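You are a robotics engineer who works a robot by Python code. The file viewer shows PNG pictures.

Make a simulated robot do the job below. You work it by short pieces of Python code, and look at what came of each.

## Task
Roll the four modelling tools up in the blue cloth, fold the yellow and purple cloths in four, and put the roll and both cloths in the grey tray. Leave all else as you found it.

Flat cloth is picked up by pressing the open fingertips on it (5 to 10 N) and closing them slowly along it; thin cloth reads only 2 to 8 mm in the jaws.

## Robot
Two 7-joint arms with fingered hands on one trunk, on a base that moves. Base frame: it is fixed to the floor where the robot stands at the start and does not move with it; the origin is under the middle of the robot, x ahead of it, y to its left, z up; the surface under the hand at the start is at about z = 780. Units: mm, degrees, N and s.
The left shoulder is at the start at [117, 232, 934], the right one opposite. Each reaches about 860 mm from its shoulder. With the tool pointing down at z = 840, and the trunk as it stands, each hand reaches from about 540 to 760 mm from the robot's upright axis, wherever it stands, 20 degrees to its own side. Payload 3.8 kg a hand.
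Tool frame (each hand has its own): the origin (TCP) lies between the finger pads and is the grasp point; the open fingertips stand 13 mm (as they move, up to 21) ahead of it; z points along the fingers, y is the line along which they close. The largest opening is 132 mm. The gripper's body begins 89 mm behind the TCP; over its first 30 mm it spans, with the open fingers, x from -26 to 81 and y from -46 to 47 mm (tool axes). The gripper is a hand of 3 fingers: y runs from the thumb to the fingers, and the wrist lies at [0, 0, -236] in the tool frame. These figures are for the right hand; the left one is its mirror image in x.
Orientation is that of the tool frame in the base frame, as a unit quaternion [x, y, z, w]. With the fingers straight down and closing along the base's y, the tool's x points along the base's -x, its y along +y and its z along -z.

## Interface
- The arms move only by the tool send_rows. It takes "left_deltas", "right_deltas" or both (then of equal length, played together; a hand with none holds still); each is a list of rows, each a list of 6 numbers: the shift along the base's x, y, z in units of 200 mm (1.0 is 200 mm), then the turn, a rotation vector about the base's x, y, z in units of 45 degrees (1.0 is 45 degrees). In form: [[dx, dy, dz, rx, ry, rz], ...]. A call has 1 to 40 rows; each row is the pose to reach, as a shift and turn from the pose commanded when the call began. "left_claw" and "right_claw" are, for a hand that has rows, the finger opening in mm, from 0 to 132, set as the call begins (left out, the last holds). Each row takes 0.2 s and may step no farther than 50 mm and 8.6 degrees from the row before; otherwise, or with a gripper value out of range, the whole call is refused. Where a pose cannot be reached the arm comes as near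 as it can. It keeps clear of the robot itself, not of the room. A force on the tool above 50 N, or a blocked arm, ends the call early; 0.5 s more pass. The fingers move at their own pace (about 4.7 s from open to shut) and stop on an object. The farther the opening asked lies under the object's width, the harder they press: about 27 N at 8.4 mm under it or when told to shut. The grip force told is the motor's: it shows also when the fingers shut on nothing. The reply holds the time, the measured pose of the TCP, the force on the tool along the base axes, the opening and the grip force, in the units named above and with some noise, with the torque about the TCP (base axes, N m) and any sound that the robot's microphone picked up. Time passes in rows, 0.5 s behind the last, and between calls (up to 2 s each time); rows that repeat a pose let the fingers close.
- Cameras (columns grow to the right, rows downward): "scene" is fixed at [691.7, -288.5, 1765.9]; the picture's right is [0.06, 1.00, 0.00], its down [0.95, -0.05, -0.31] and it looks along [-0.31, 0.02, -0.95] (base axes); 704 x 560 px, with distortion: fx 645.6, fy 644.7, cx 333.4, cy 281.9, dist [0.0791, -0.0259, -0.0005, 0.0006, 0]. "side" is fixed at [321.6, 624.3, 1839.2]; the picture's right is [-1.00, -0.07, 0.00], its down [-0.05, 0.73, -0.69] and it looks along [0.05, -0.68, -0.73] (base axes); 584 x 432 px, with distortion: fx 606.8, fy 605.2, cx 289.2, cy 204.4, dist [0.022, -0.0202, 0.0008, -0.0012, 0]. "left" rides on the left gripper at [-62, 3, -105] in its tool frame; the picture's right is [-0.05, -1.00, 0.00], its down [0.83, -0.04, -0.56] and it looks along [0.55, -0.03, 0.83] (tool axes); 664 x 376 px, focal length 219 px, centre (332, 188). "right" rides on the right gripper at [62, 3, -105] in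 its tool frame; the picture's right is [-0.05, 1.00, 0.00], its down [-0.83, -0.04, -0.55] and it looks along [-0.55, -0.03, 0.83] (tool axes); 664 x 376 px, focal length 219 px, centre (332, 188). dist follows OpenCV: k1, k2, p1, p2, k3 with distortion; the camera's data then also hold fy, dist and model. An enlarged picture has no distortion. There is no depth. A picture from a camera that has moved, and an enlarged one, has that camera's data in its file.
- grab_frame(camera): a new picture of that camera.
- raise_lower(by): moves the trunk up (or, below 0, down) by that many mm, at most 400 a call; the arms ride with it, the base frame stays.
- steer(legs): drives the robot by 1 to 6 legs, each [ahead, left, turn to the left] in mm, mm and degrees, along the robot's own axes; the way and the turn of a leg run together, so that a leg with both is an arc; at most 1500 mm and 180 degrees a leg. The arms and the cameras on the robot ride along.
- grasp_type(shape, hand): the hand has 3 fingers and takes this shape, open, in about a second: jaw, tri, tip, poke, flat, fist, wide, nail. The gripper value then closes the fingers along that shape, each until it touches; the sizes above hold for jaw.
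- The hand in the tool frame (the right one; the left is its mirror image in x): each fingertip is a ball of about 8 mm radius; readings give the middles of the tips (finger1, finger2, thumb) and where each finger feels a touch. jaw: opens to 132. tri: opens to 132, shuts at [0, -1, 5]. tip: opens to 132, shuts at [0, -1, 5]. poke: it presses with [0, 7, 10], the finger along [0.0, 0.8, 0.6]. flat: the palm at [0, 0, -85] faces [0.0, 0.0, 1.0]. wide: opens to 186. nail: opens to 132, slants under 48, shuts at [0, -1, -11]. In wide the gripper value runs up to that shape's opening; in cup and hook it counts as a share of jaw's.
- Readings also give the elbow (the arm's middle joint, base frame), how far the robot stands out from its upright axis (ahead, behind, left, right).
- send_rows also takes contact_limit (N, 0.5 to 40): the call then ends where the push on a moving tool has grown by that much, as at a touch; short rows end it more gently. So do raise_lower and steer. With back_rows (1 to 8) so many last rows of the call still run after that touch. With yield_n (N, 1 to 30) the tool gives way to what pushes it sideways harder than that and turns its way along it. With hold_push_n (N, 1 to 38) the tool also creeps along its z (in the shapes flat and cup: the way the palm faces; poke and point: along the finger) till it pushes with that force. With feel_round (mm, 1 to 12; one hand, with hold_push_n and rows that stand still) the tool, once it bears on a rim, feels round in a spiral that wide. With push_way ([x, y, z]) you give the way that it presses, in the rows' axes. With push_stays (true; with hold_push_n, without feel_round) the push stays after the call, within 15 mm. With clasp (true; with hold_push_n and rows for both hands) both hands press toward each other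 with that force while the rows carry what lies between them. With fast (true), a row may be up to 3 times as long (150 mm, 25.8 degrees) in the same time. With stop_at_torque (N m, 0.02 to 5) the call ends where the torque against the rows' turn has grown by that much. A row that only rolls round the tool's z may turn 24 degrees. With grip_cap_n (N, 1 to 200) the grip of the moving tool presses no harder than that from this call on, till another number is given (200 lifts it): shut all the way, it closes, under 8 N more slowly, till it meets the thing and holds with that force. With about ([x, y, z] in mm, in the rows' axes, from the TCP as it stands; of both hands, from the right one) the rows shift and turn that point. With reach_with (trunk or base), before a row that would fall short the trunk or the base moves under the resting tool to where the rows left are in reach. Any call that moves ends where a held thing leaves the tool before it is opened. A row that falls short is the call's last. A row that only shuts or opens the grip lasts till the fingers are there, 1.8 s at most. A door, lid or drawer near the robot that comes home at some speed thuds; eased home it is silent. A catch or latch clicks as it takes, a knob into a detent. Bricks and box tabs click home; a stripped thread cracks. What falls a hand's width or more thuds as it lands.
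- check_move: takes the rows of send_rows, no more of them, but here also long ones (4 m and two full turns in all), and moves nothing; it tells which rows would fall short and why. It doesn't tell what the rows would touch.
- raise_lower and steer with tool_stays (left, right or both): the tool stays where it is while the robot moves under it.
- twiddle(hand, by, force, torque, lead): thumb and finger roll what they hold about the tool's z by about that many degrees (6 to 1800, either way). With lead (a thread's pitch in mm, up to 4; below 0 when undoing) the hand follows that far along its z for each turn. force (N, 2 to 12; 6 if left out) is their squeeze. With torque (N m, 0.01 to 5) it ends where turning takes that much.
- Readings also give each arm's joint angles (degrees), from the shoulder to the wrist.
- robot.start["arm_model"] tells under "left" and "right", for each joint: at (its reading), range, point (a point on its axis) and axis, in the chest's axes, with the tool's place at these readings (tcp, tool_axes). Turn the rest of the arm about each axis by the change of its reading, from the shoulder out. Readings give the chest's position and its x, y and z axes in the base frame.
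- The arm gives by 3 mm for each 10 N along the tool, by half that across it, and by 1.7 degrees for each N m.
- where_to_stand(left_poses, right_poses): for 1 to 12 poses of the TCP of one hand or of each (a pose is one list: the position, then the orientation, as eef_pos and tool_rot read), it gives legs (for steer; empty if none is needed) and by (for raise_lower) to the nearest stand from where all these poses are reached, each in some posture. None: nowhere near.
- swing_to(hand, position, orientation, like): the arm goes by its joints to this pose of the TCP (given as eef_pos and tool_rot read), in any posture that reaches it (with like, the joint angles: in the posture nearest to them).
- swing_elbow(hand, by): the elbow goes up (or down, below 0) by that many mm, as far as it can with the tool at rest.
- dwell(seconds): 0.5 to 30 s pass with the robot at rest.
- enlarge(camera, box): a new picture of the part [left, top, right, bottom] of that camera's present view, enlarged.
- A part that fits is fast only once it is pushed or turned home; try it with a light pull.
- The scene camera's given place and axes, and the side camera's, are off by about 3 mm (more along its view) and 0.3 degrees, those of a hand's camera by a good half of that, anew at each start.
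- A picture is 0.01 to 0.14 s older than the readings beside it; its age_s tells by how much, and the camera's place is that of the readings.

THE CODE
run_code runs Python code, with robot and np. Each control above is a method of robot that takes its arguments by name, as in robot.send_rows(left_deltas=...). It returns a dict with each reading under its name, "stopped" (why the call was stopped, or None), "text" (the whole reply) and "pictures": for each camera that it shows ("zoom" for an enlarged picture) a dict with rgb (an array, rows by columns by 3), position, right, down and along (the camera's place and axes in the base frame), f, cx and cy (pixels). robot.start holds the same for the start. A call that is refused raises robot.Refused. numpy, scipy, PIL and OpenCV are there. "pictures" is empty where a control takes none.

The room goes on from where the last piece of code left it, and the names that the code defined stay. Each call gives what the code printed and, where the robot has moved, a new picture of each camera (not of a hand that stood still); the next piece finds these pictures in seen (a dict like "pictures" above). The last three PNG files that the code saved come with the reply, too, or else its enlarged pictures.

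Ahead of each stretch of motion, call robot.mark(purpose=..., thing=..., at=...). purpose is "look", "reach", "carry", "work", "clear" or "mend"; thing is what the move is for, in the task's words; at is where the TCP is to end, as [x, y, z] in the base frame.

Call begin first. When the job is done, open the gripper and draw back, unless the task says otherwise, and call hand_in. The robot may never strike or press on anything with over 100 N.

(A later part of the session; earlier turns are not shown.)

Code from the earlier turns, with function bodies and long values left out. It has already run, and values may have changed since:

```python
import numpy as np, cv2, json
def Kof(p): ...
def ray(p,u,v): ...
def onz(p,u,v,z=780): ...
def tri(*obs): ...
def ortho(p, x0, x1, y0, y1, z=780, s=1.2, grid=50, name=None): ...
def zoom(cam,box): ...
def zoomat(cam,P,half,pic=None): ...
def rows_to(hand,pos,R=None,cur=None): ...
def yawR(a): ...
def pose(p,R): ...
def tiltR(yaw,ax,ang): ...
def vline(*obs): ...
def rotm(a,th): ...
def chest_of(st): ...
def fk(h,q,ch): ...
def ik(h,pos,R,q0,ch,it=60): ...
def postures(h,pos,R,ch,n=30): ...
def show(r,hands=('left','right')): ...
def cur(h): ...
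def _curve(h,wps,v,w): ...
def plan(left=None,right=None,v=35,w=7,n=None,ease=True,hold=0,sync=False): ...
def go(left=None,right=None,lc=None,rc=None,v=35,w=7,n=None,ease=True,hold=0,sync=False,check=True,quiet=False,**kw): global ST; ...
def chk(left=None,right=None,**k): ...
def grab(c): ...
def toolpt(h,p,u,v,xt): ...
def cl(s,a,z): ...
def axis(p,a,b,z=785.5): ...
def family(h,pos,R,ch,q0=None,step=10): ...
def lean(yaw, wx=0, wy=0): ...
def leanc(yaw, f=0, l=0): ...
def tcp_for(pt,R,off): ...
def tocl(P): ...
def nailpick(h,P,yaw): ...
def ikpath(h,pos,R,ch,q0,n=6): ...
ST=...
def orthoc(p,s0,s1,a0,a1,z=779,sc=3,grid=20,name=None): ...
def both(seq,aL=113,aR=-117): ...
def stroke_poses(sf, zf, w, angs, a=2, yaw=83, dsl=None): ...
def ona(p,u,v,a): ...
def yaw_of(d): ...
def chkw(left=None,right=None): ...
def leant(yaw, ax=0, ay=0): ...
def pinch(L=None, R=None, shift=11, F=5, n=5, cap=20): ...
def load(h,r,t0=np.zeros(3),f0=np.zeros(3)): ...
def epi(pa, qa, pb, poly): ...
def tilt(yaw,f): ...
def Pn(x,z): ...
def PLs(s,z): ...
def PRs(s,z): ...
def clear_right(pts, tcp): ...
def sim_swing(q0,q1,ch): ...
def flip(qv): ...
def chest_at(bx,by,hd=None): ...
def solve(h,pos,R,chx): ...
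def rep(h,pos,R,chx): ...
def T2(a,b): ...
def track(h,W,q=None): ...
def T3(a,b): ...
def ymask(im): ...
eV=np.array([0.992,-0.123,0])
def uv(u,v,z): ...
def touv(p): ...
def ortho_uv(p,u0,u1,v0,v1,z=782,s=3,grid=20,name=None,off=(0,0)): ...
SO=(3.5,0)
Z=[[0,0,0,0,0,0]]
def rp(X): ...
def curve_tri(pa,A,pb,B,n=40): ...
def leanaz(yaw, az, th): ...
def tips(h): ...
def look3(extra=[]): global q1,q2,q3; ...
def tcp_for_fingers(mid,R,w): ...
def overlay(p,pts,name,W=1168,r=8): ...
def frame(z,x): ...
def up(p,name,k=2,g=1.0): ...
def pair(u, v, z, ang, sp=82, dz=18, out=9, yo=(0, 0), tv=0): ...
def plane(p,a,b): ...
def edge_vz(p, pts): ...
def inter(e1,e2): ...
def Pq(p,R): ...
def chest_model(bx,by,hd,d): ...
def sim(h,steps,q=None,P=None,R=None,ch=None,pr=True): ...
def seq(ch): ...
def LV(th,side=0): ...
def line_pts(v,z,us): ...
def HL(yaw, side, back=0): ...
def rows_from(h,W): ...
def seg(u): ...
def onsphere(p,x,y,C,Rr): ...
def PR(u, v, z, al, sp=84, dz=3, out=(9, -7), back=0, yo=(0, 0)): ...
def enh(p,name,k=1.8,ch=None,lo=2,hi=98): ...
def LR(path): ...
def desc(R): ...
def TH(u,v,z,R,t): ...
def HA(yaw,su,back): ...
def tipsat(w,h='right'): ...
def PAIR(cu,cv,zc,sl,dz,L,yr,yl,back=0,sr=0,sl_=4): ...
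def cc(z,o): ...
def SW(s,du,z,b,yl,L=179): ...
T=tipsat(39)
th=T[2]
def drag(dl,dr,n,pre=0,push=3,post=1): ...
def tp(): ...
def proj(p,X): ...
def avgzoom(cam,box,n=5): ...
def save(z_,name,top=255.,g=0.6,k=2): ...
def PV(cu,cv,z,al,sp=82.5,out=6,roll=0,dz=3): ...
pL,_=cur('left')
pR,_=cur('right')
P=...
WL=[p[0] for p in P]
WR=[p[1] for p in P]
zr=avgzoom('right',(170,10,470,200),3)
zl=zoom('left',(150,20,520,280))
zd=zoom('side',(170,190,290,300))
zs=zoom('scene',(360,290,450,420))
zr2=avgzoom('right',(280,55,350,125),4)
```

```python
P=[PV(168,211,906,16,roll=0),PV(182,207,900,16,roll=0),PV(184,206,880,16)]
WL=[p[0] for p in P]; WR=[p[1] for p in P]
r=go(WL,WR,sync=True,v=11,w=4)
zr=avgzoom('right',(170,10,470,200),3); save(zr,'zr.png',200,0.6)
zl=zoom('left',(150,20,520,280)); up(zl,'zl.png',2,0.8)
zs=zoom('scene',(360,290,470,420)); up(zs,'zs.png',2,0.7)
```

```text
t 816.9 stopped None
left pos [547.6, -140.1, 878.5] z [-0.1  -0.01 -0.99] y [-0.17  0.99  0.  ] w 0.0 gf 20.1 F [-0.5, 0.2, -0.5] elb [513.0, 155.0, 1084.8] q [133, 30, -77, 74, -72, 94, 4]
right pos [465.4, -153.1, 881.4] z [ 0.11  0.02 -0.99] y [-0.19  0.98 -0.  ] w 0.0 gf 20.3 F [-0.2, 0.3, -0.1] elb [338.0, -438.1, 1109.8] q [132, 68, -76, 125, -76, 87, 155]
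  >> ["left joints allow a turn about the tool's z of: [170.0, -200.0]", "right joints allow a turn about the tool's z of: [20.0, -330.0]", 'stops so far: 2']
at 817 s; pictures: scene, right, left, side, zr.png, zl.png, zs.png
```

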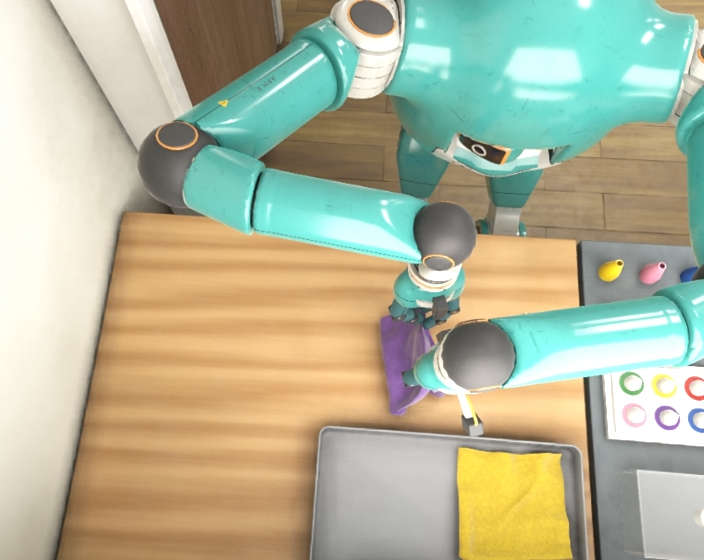

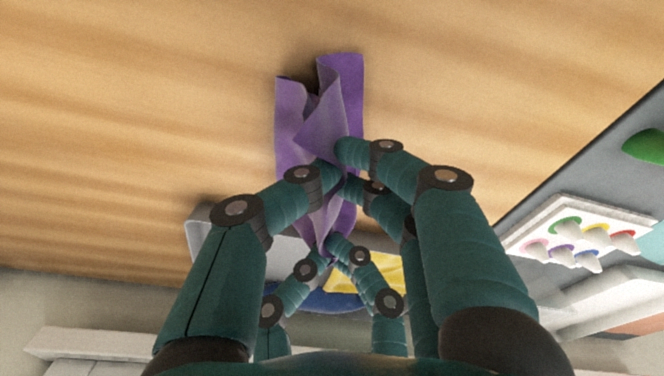

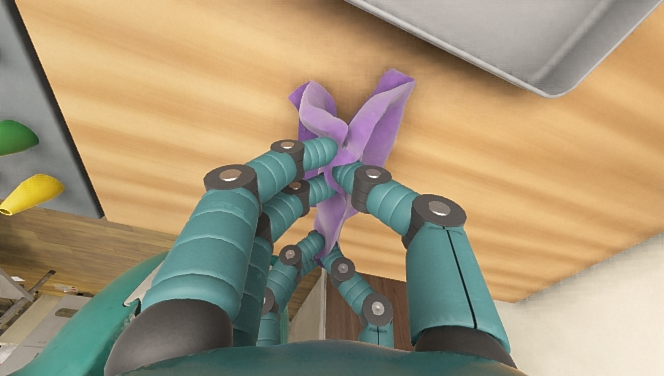

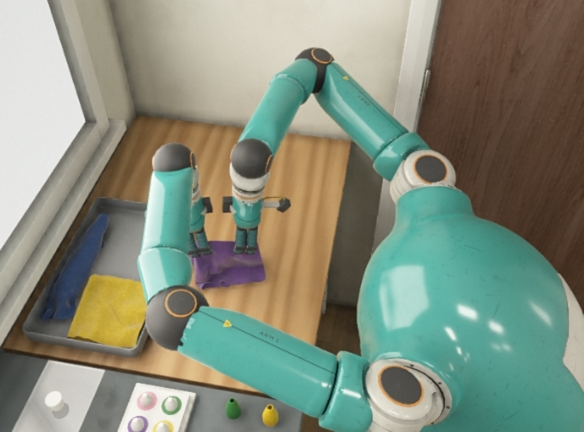

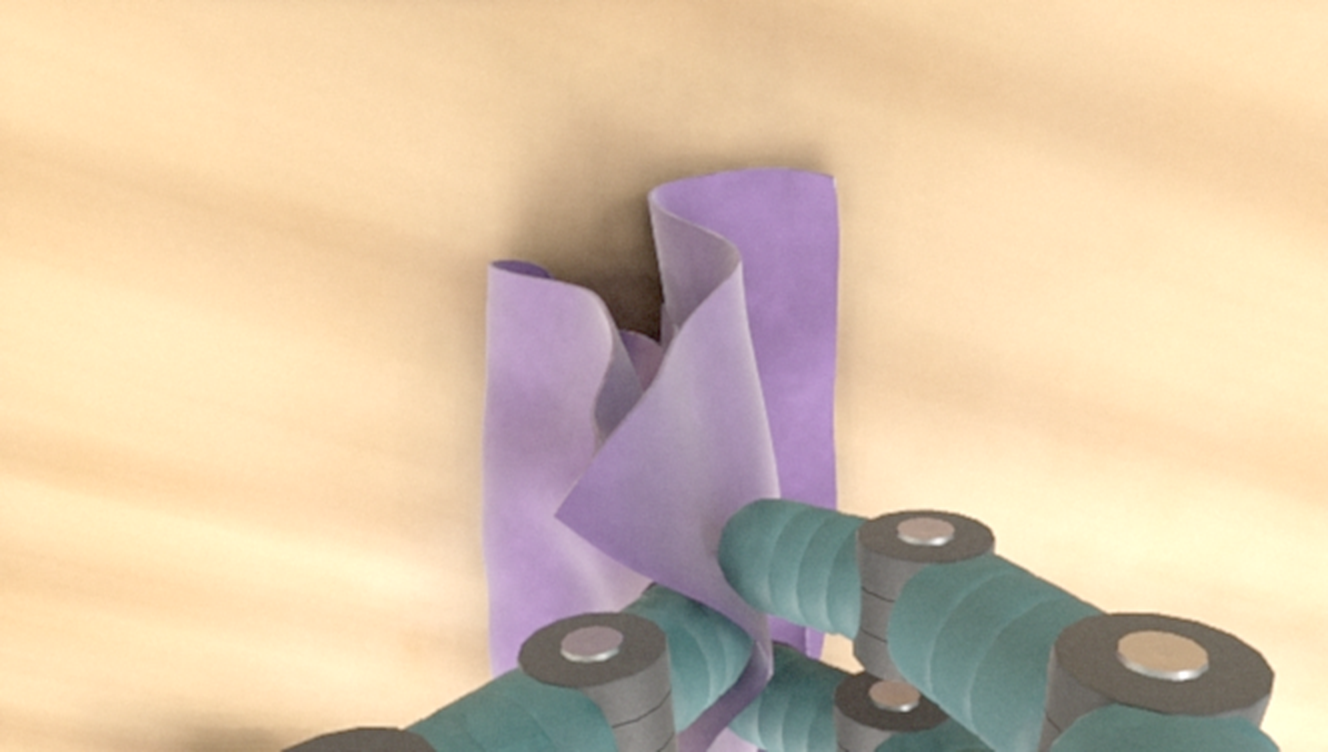

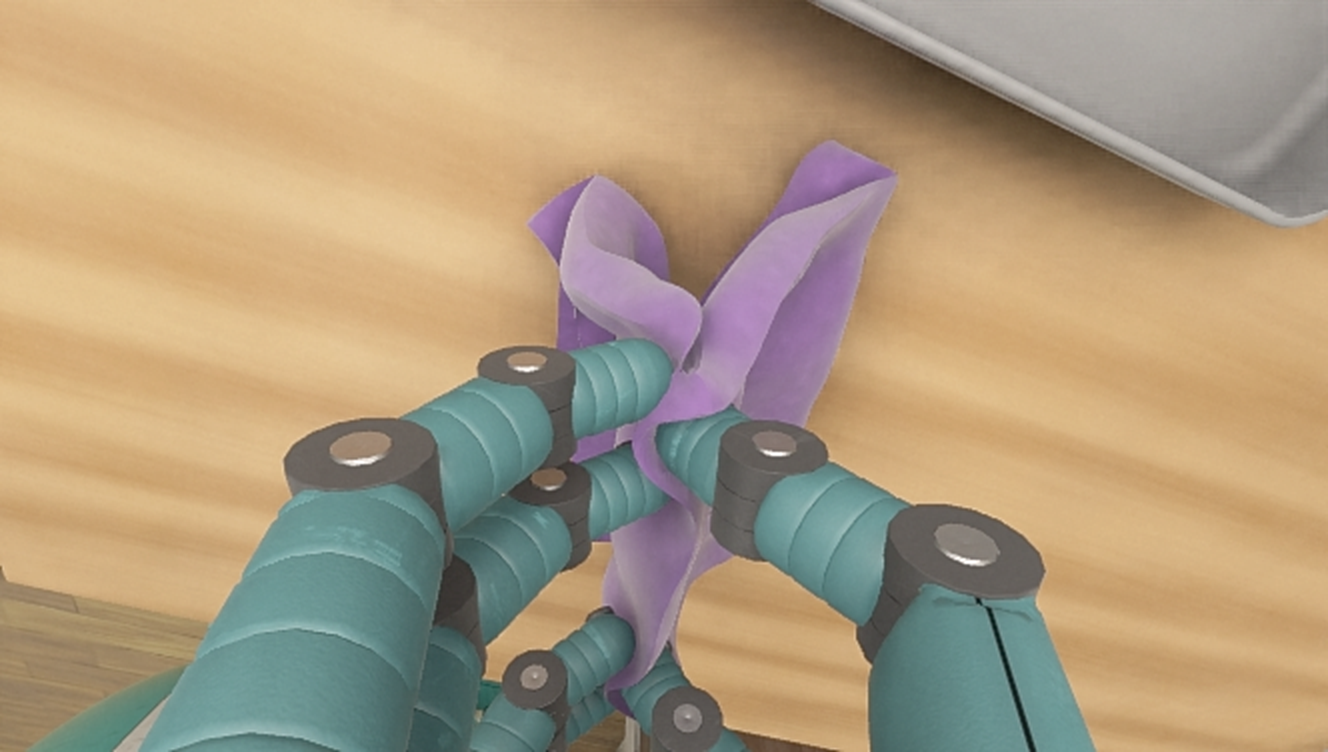

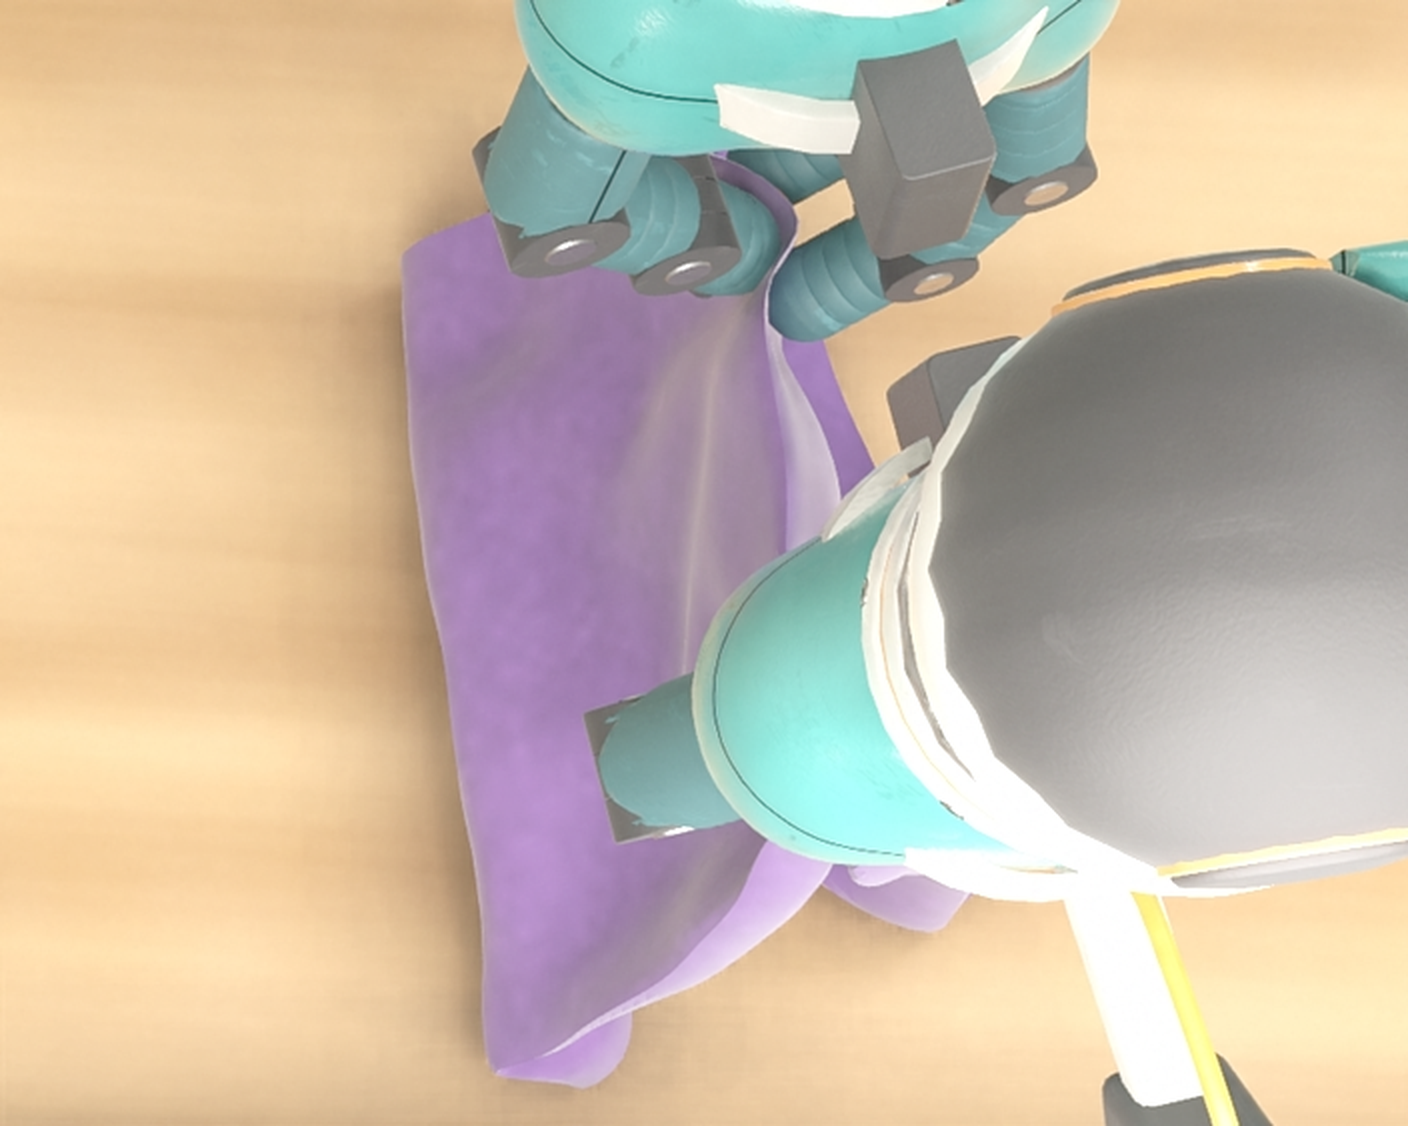

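```python
P=[PV(208,199,889,16),PV(235,191,885,16),PV(256,185,872,16)]
WL=[p[0] for p in P]; WR=[p[1] for p in P]
track('right',WR)
if chkw(WL,WR):
    r=go(WL,WR,sync=True,v=13,w=4)
    zr=avgzoom('right',(110,10,450,220),3); save(zr,'zr.png',200,0.6)
    zl=zoom('left',(200,20,570,280)); up(zl,'zl.png',2,0.8)
    zs=zoom('scene',(370,280,500,420)); up(zs,'zs.png',2,0.7)
```

```text
r [ 461. -129.  890.] err 0.1 [134, 64, -76, 124, -75, 88, 158] elb [ 352. -419. 1117.] clr 169
r [ 457. -101.  886.] err 0.1 [135, 59, -76, 123, -75, 87, 162] elb [ 369. -397. 1119.] clr 186
r [453. -79. 874.] err 0.1 [135, 55, -77, 123, -77, 86, 166] elb [ 383. -379. 1116.] clr 198
every row is in reach
t 818.9 stopped None
left pos [534.6, -66.9, 869.8] z [-0.1  -0.01 -0.99] y [-0.17  0.99  0.  ] w 0.0 gf 20.7 F [-0.6, -0.2, -0.4] elb [524.0, 233.1, 1086.0] q [130, 44, -77, 92, -71, 92, 9]
right pos [453.2, -79.0, 873.5] z [ 0.1   0.01 -0.99] y [-0.19  0.98 -0.01] w 0.0 gf 20.2 F [-0.5, 0.2, -0.3] elb [383.0, -378.0, 1116.9] q [135, 55, -78, 122, -77, 86, 166]
  >> ["left joints allow a turn about the tool's z of: [180.0, -190.0]", "right joints allow a turn about the tool's z of: [10.0, -340.0]", 'stops so far: 2']
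at 819 s; pictures: scene, right, left, side, zr.png, zl.png, zs.png
```

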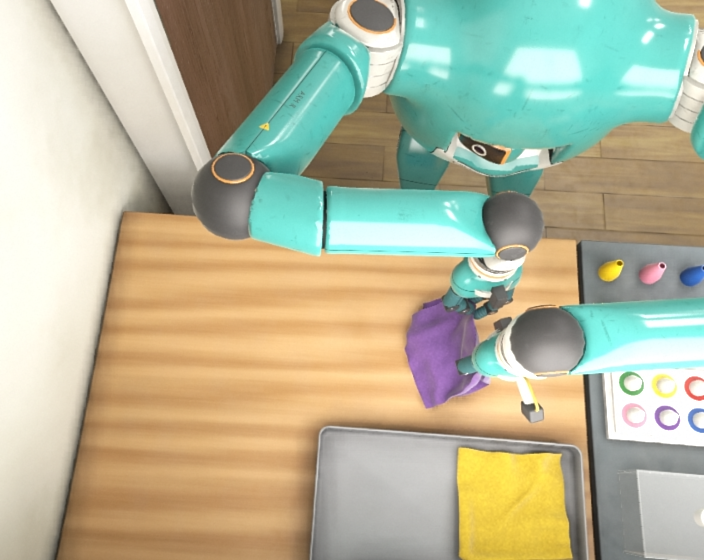

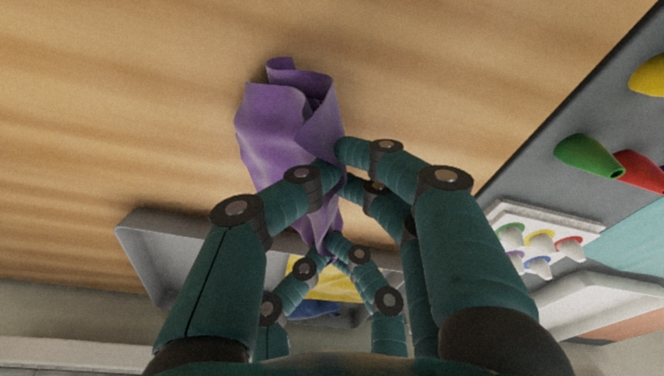

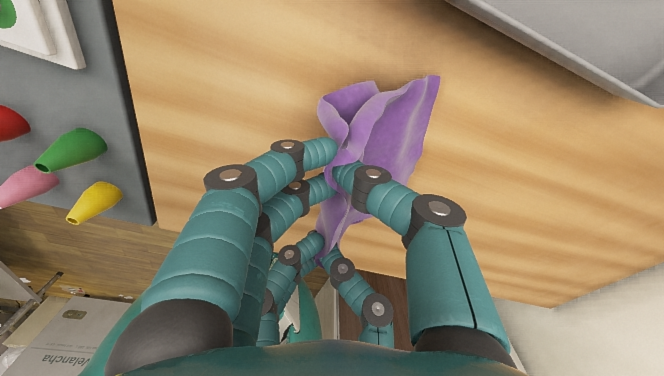

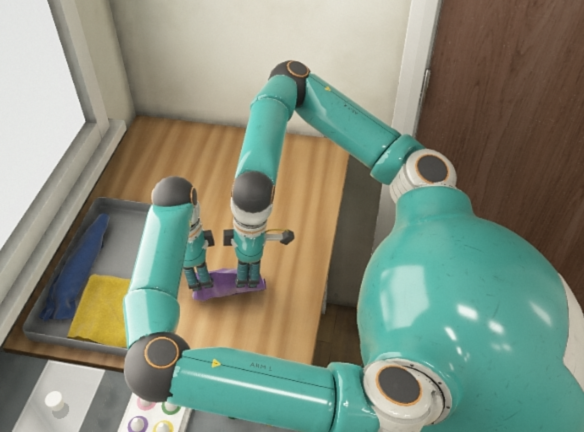

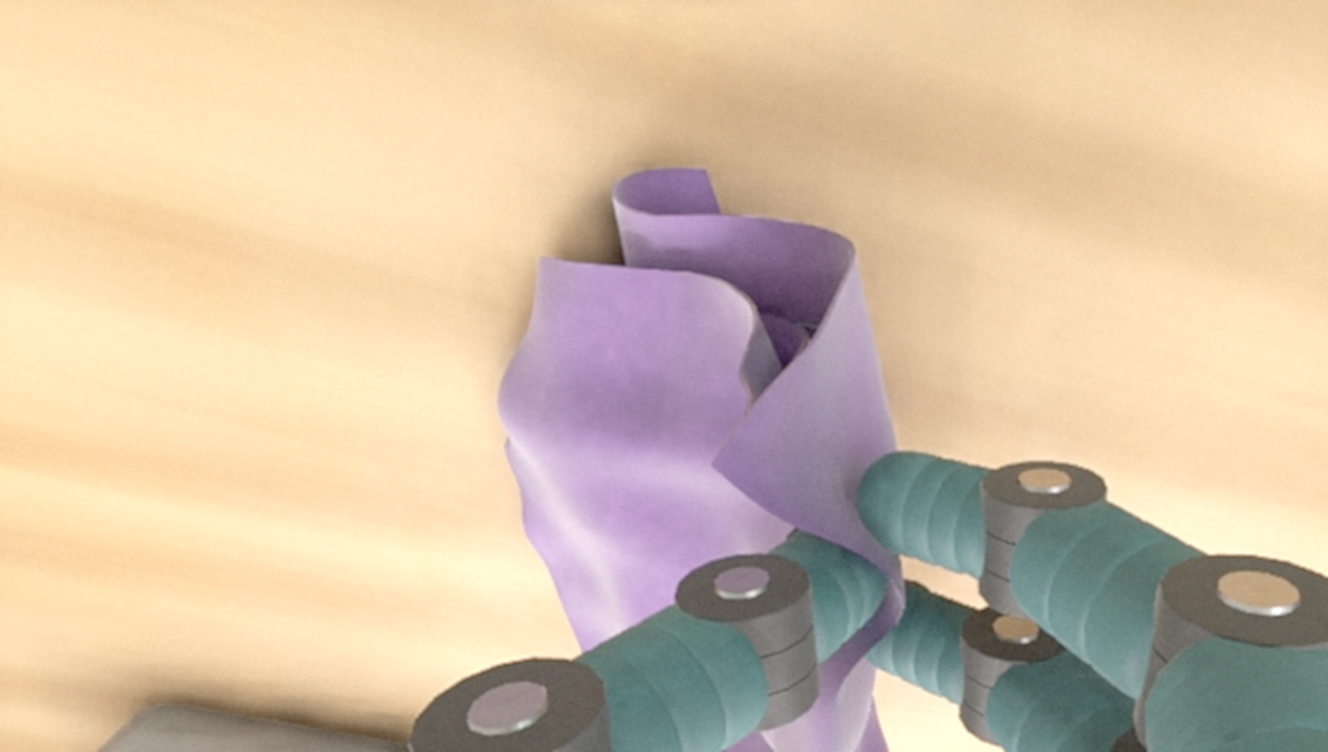

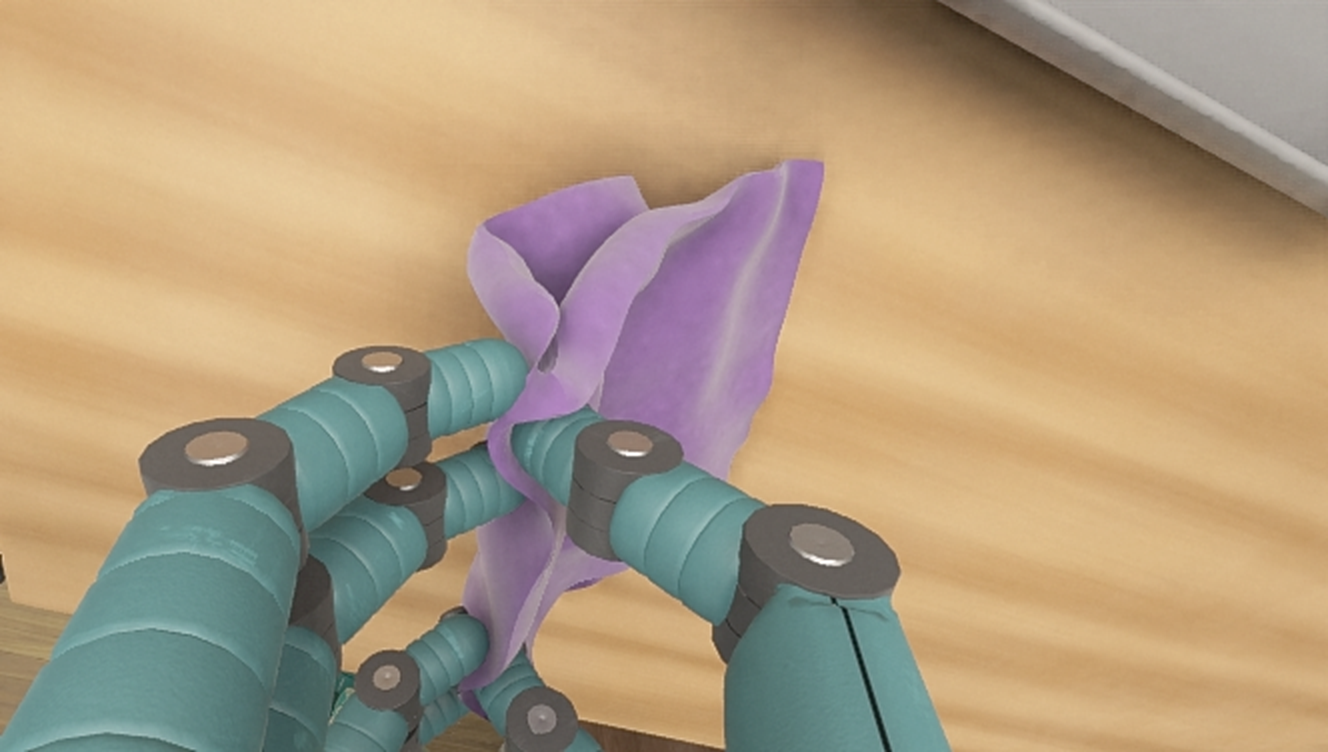

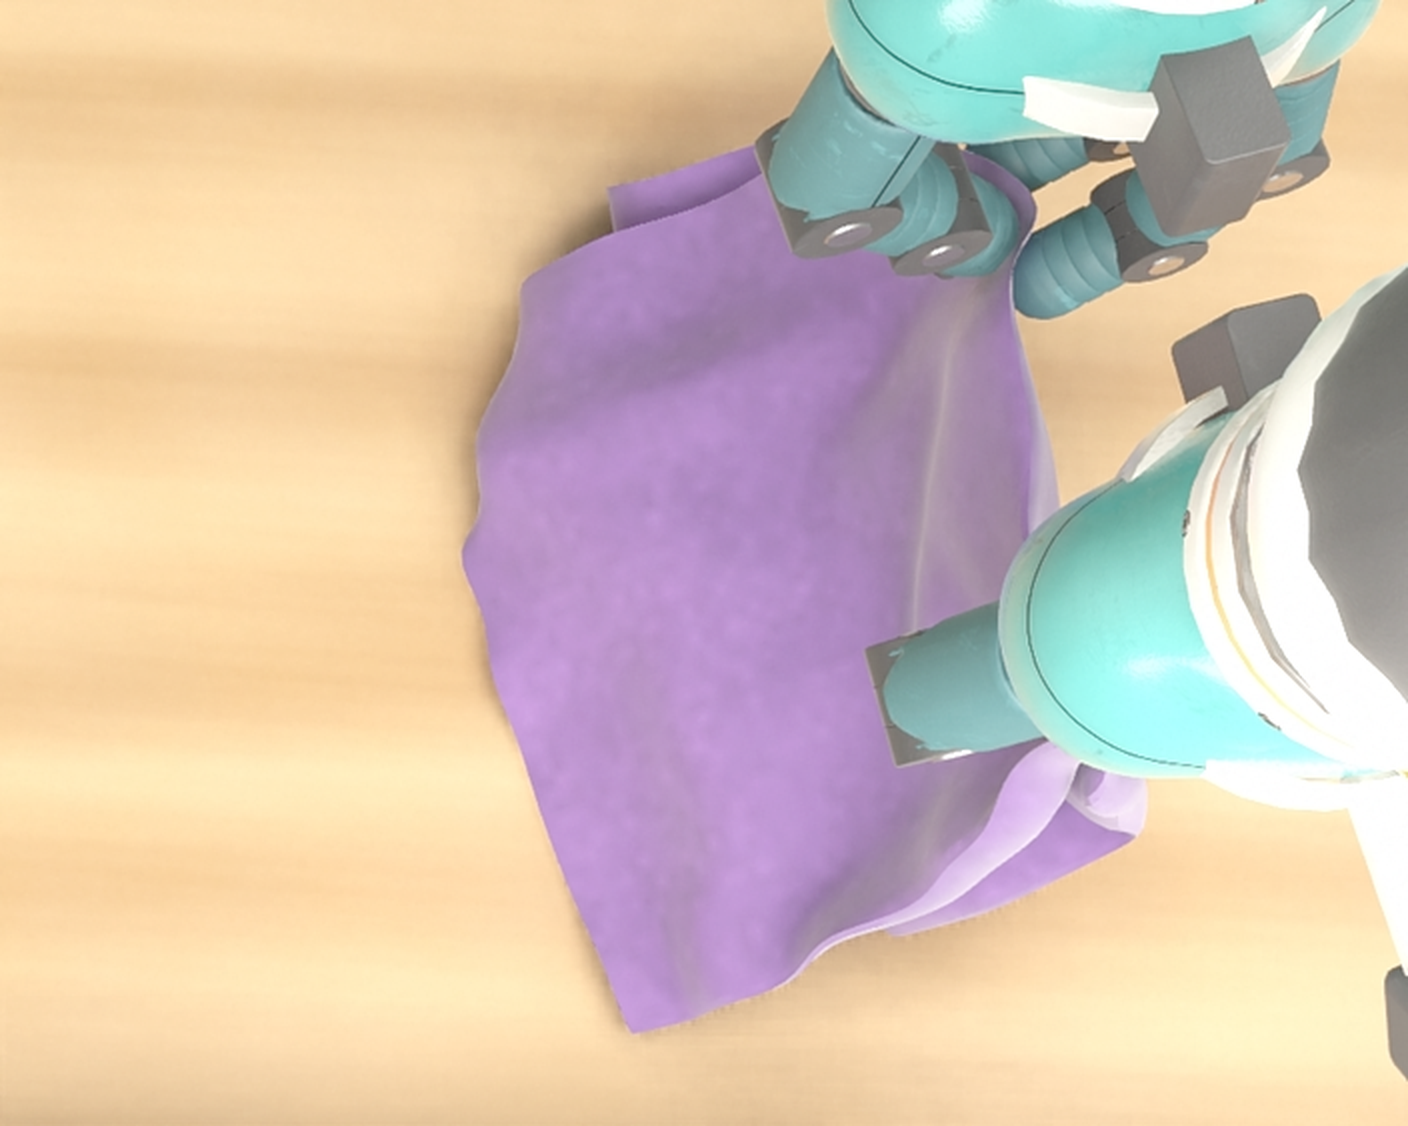

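```python
ps=grab('scene'); pl=grab('left')
ortho_uv(ps,100,340,100,330,z=783,s=4,grid=20,name='o1.png',off=SO)
ortho_uv(pl,100,340,100,330,z=783,s=4,grid=20,name='o2.png')
zs2=cc(zs,SO)
print(rp(tri((zl,823/2,161/2),(zs2,634/2,1033/2))), rp(tri((zl,633/2,177/2),(zs2,890/2,935/2))), rp(tri((zl,484/2,225/2),(zs2,1133/2,838/2))))
print(touv(cur('left')[0]),touv(cur('right')[0]))
```

```text
([198.0, 282.0], np.float64(780.4), [1.0, 1.0]) ([245.0, 261.0], np.float64(784.6), [0.8, 0.8]) ([281.0, 248.0], np.float64(826.6), [0.2, 0.2])
[266.642  224.3919] [244.6266 145.1314]
at 819 s; pictures: o1.png, o2.png
```

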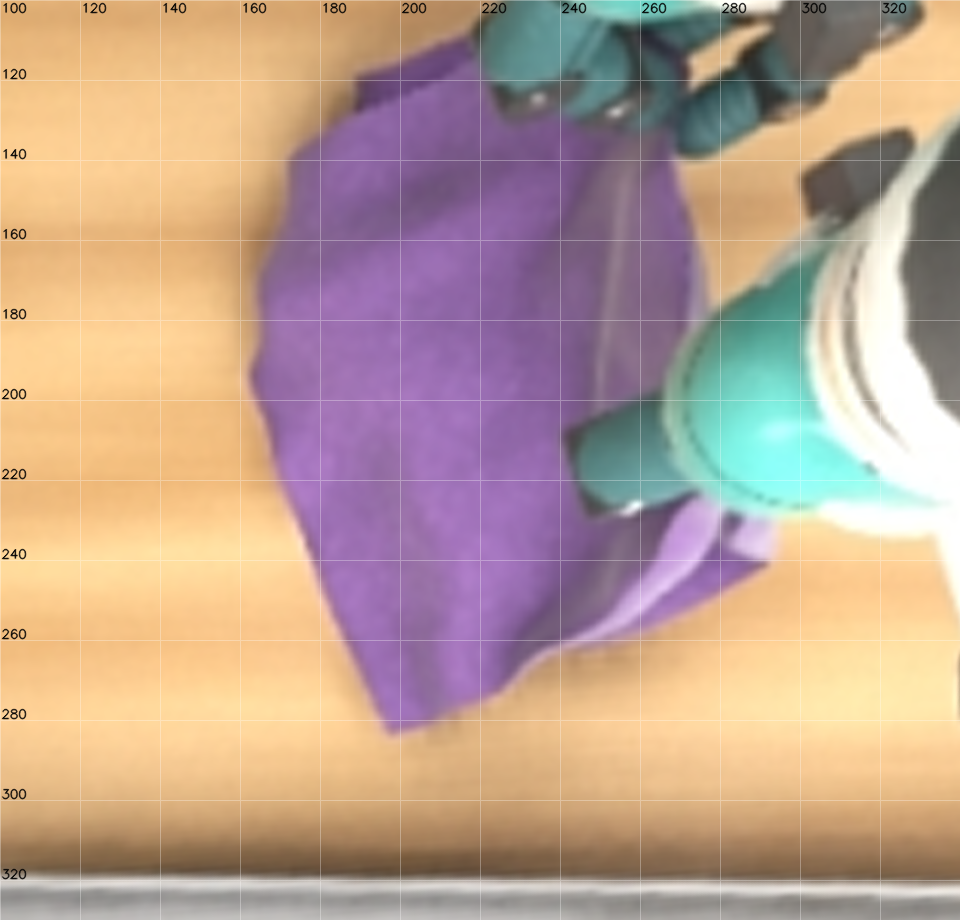

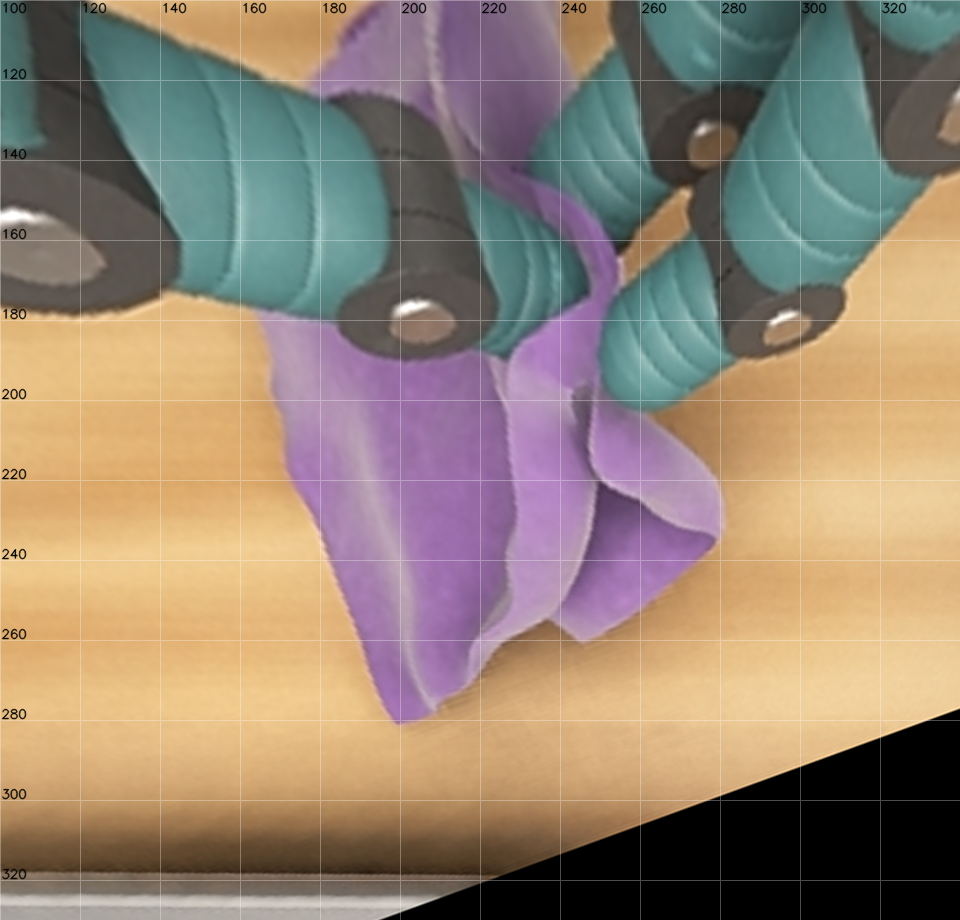

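```python
pR,RR0=cur('right')
Rd=HA(92,-14,-16); print([round(float(Rd.apply(t)[2]),1) for t in T])
WR=[(pR+[0,0,26]-np.r_[eV[:2]*4,0],RR0),(uv(205,165,905),HA(42,-7,0)),(uv(186,215,862),HA(80,-13,-11)),TH(198,262,812,Rd,th),TH(199,263,797,Rd,th)]
track('right',WR)
if chkw(None,WR):
    robot.mark(purpose='mend',thing='purple cloth',at=[float(x) for x in WR[-1][0]])
    r=robot.send_rows(right_deltas=Z*4,right_claw=39); ST.update(r)
    r=go(None,WR,v=30); tp()
    ps=grab('scene'); pl=grab('left')
    ortho_uv(pl,100,340,100,330,z=783,s=4,grid=20,name='o2.png')
    zl=zoom('left',(200,20,570,280)); up(zl,'zl.png',2,0.8)
```

```text
[-1.6, 5.1, -10.5]
r [449. -79. 900.] err 0.1 [137, 55, -76, 122, -73, 88, 165] elb [ 378. -377. 1130.] clr 198
r [ 468. -121.  905.] err 0.0 [130, 64, -70, 118, -69, 88, 122] elb [ 354. -425. 1102.] clr 167
r [ 515. -146.  862.] err 0.0 [118, 62, -67, 101, -67, 90, 67] elb [ 363. -431. 1048.] clr 167
r [ 537. -143.  823.] err 0.0 [113, 57, -68, 92, -67, 91, 49] elb [ 379. -414. 1019.] clr 181
r [ 538. -142.  808.] err 0.0 [112, 56, -69, 91, -68, 90, 48] elb [ 380. -413. 1012.] clr 181
every row is in reach
t 823.9 stopped None
right pos [537.9, -142.3, 807.2] z [-0.24  0.27 -0.93] y [-0.97 -0.07  0.23] w 40.3 gf 0.0 F [-0.3, -0.1, -0.5] elb [379.9, -413.0, 1009.1] q [112, 56, -68, 91, -68, 90, 48]
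  >> ["right joints allow a turn about the tool's z of: [130.0, -220.0]", 'stops so far: 2']
left [[274.7, 233.8, 865.5], [265.9, 211.6, 865.4], [257.4, 226.5, 866.6]]
right [[176.9, 211.9, 805.8], [199.2, 206.9, 812.5], [198.4, 262.7, 796.2]]
at 824 s; pictures: scene, right, side, o2.png, zl.png
```

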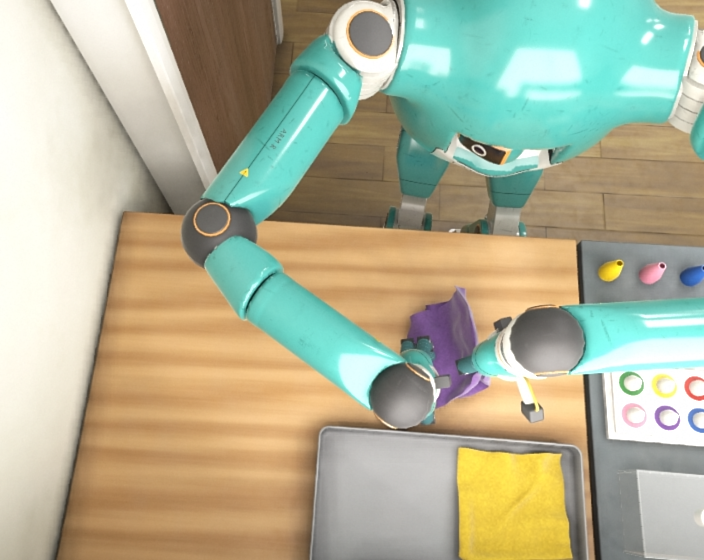

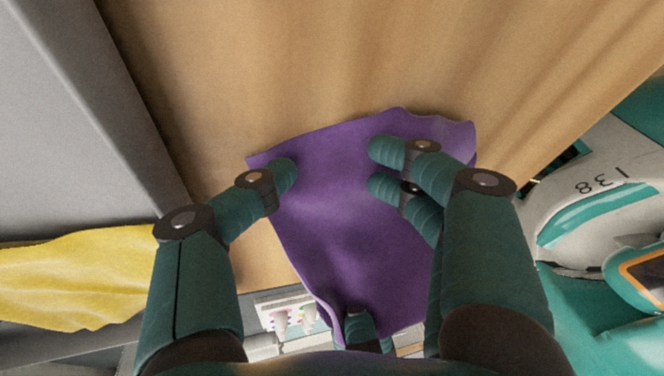

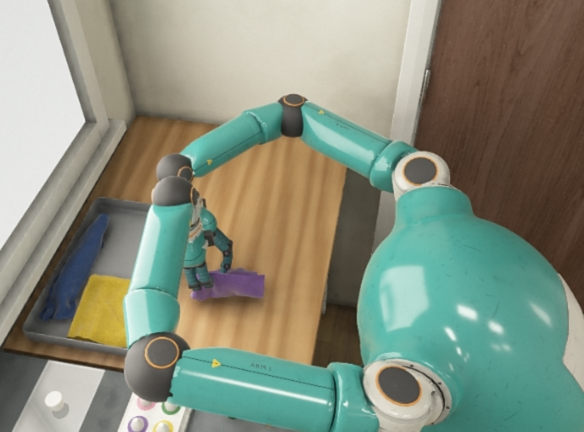

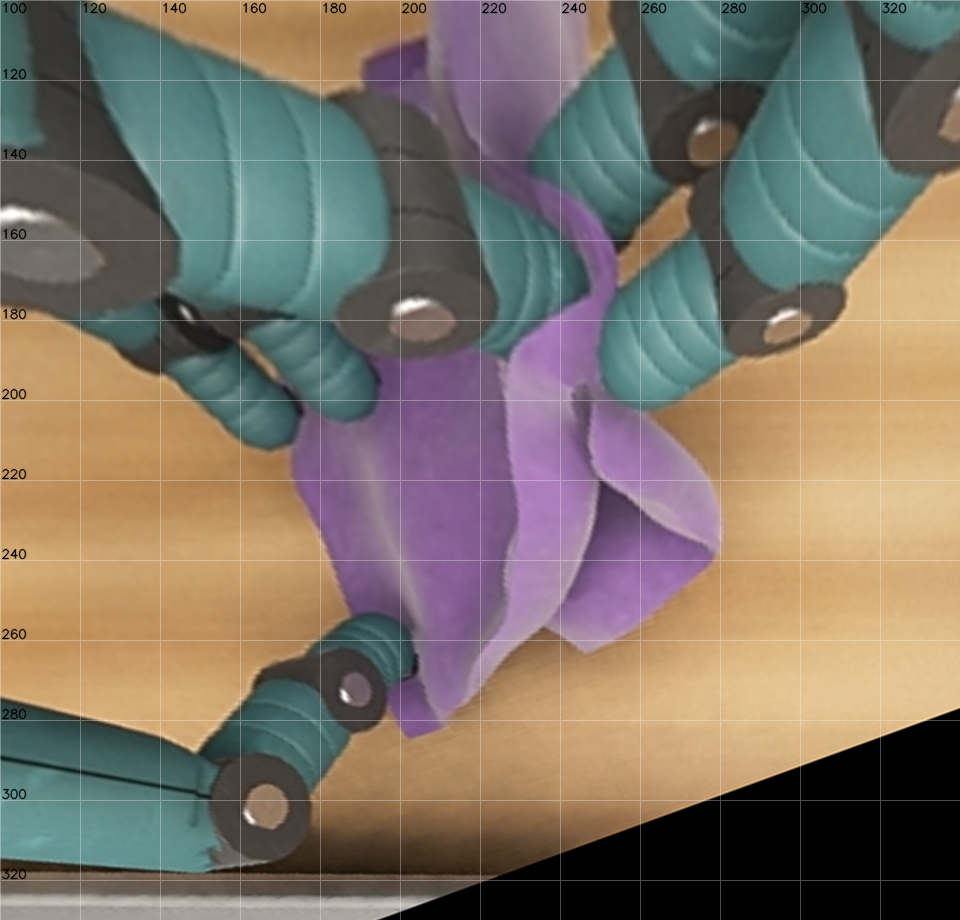

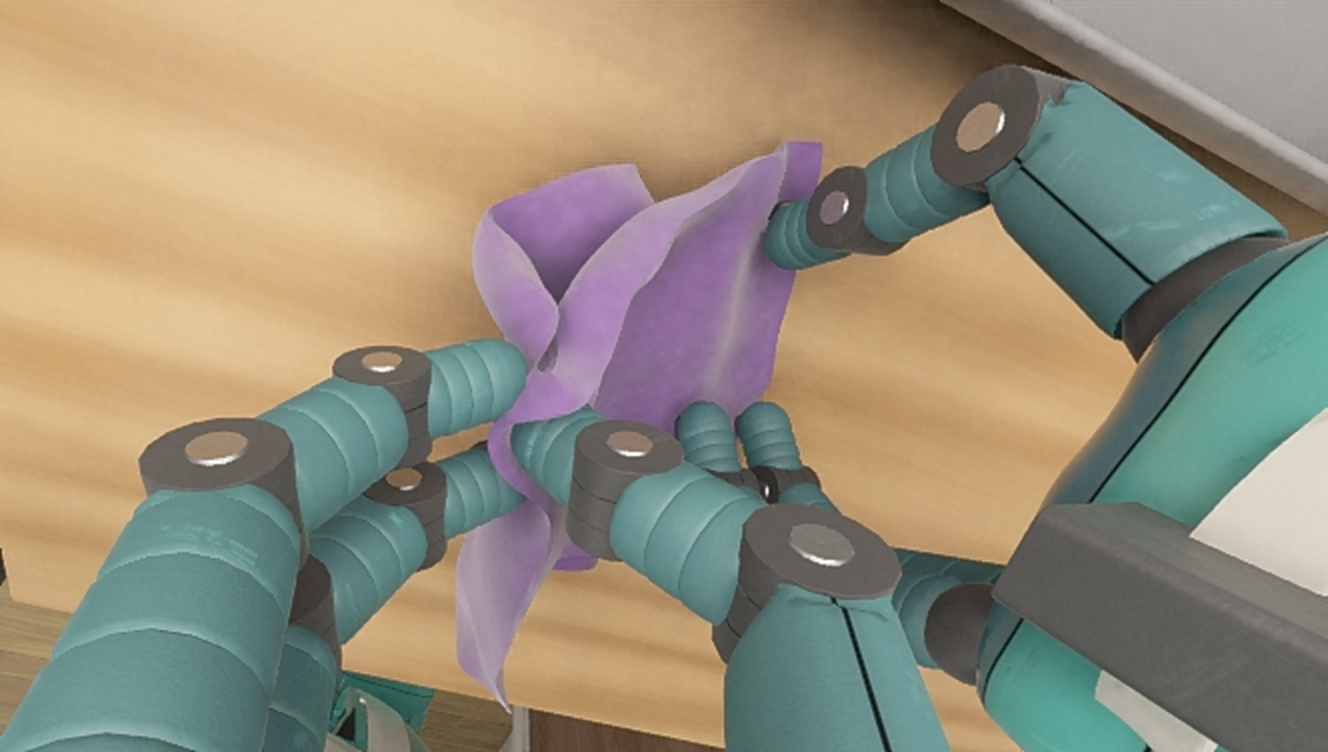

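```python
r=go(None,[TH(202,266,791,Rd,th)],v=6,quiet=True)
r=robot.send_rows(right_deltas=Z*4,hold_push_n=5,push_way=[0,0,-1]); ST.update(r); show(r,['right']); tp()
t0=tips('right')[2]; zt=t0[2]-1.6
pL,RL0=cur('left')
RLa=HA(4,6,-3)
WR=[TH(150,268,zt,HA(90,-8,-16),th),TH(100,270,zt,HA(88,-2,-17),th),TH(66,270,zt,HA(86,0,-17),th)]
WL=[(uv(222,234,868),HA(7,6,-4)),(uv(185,242,850),RLa),(uv(163,246,826),HA(2,5,-2))]
track('right',WR); track('left',WL); chkw(WL,WR)
```

```text
t 826.1 stopped None
right pos [543.3, -139.1, 801.9] z [-0.23  0.27 -0.93] y [-0.97 -0.06  0.22] w 38.2 gf 0.0 F [-0.2, -0.1, 4.4] elb [381.9, -410.0, 1007.0] q [112, 55, -68, 91, -70, 90, 48]
left [[274.9, 233.7, 865.4], [266.1, 211.4, 865.3], [257.6, 226.4, 866.5]]
right [[180.9, 216.8, 800.2], [203.3, 211.8, 806.8], [201.5, 267.9, 792.0]]
r [ 537. -190.  802.] err 0.2 [113, 59, -70, 91, -71, 95, 47] elb [ 371. -424. 1017.] clr 173
r [ 533. -238.  803.] err 0.2 [114, 62, -72, 89, -72, 100, 46] elb [ 362. -434. 1025.] clr 166
r [ 529. -270.  803.] err 0.1 [113, 65, -73, 90, -74, 101, 45] elb [ 350. -446. 1029.] clr 155
l [ 538. -113.  868.] err 0.1 [131, 39, -76, 88, -74, 88, 6] elb [ 523.  206. 1079.] 
l [ 542. -150.  850.] err 0.2 [130, 32, -77, 81, -76, 86, 2] elb [ 519.  169. 1069.] 
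l [ 543. -173.  826.] err 0.1 [130, 27, -79, 76, -79, 85, 0] elb [ 514.  143. 1058.] 
every row is in reach
at 826 s; pictures: scene, right, side
```

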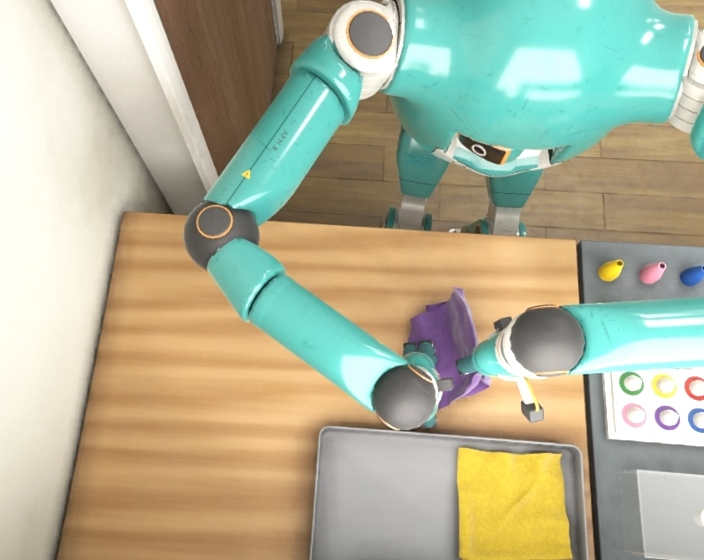

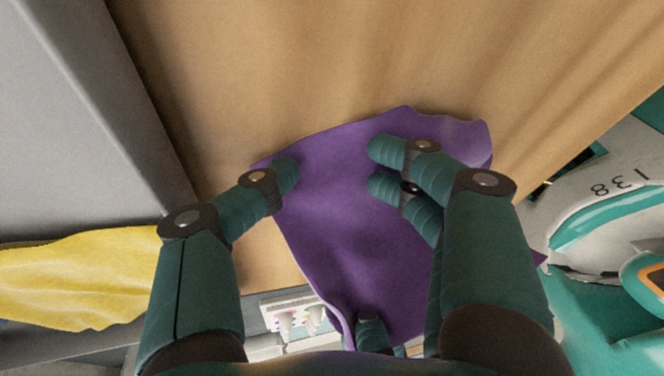

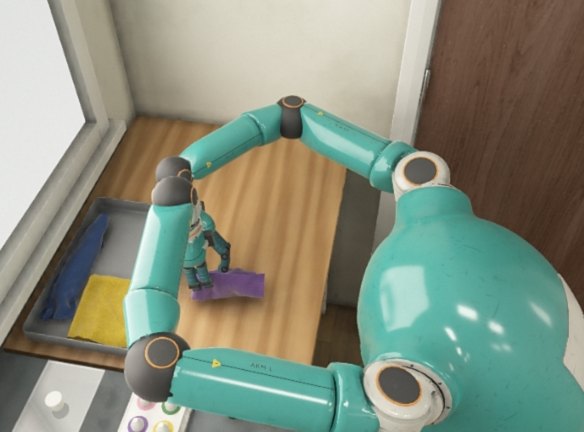

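```python
zt=791.0
WR=[TH(150,265,zt,HA(90,-8,-16),th),TH(100,264,zt,HA(88,-2,-16),th),TH(66,264,zt,HA(86,0,-16),th)]
WL=[(uv(222,232,868),HA(7,6,-4)),(uv(185,238,850),RLa),(uv(163,242,826),HA(2,5,-2))]
r=go(WL,WR,sync=True,v=14,w=4); tp()
ps=grab('scene'); pl=grab('left'); pd=grab('side')
ortho_uv(ps,20,380,60,330,z=783,s=3,grid=20,name='o1.png',off=SO)
up(pl,'zl.png',2,0.8)
zd=zoom('side',(170,190,290,310)); up(zd,'zd.png',2,0.8)
```

```text
t 828.9 stopped None
left pos [538.5, -172.0, 826.1] z [-0.05 -0.09 -0.99] y [-0.04  1.   -0.08] w 0.0 gf 20.4 F [-0.4, -0.1, -0.5] elb [514.9, 144.9, 1058.8] q [130, 28, -79, 77, -78, 84, 1]
right pos [522.2, -267.6, 803.1] z [-0.27  0.04 -0.96] y [-0.96  0.06  0.28] w 38.9 gf 0.0 F [-0.5, 2.0, 6.3] elb [345.1, -452.0, 1027.4] q [112, 66, -72, 93, -74, 101, 47]
  >> ["left joints allow a turn about the tool's z of: [170.0, -210.0]", "right joints allow a turn about the tool's z of: [130.0, -220.0]", 'stops so far: 2']
left [[169.4, 252.0, 821.5], [163.5, 228.9, 820.3], [153.3, 242.5, 823.2]]
right [[52.6, 210.7, 805.9], [76.3, 207.4, 806.4], [66.8, 262.7, 791.8]]
at 829 s; pictures: scene, right, left, side, o1.png, zl.png, zd.png
```

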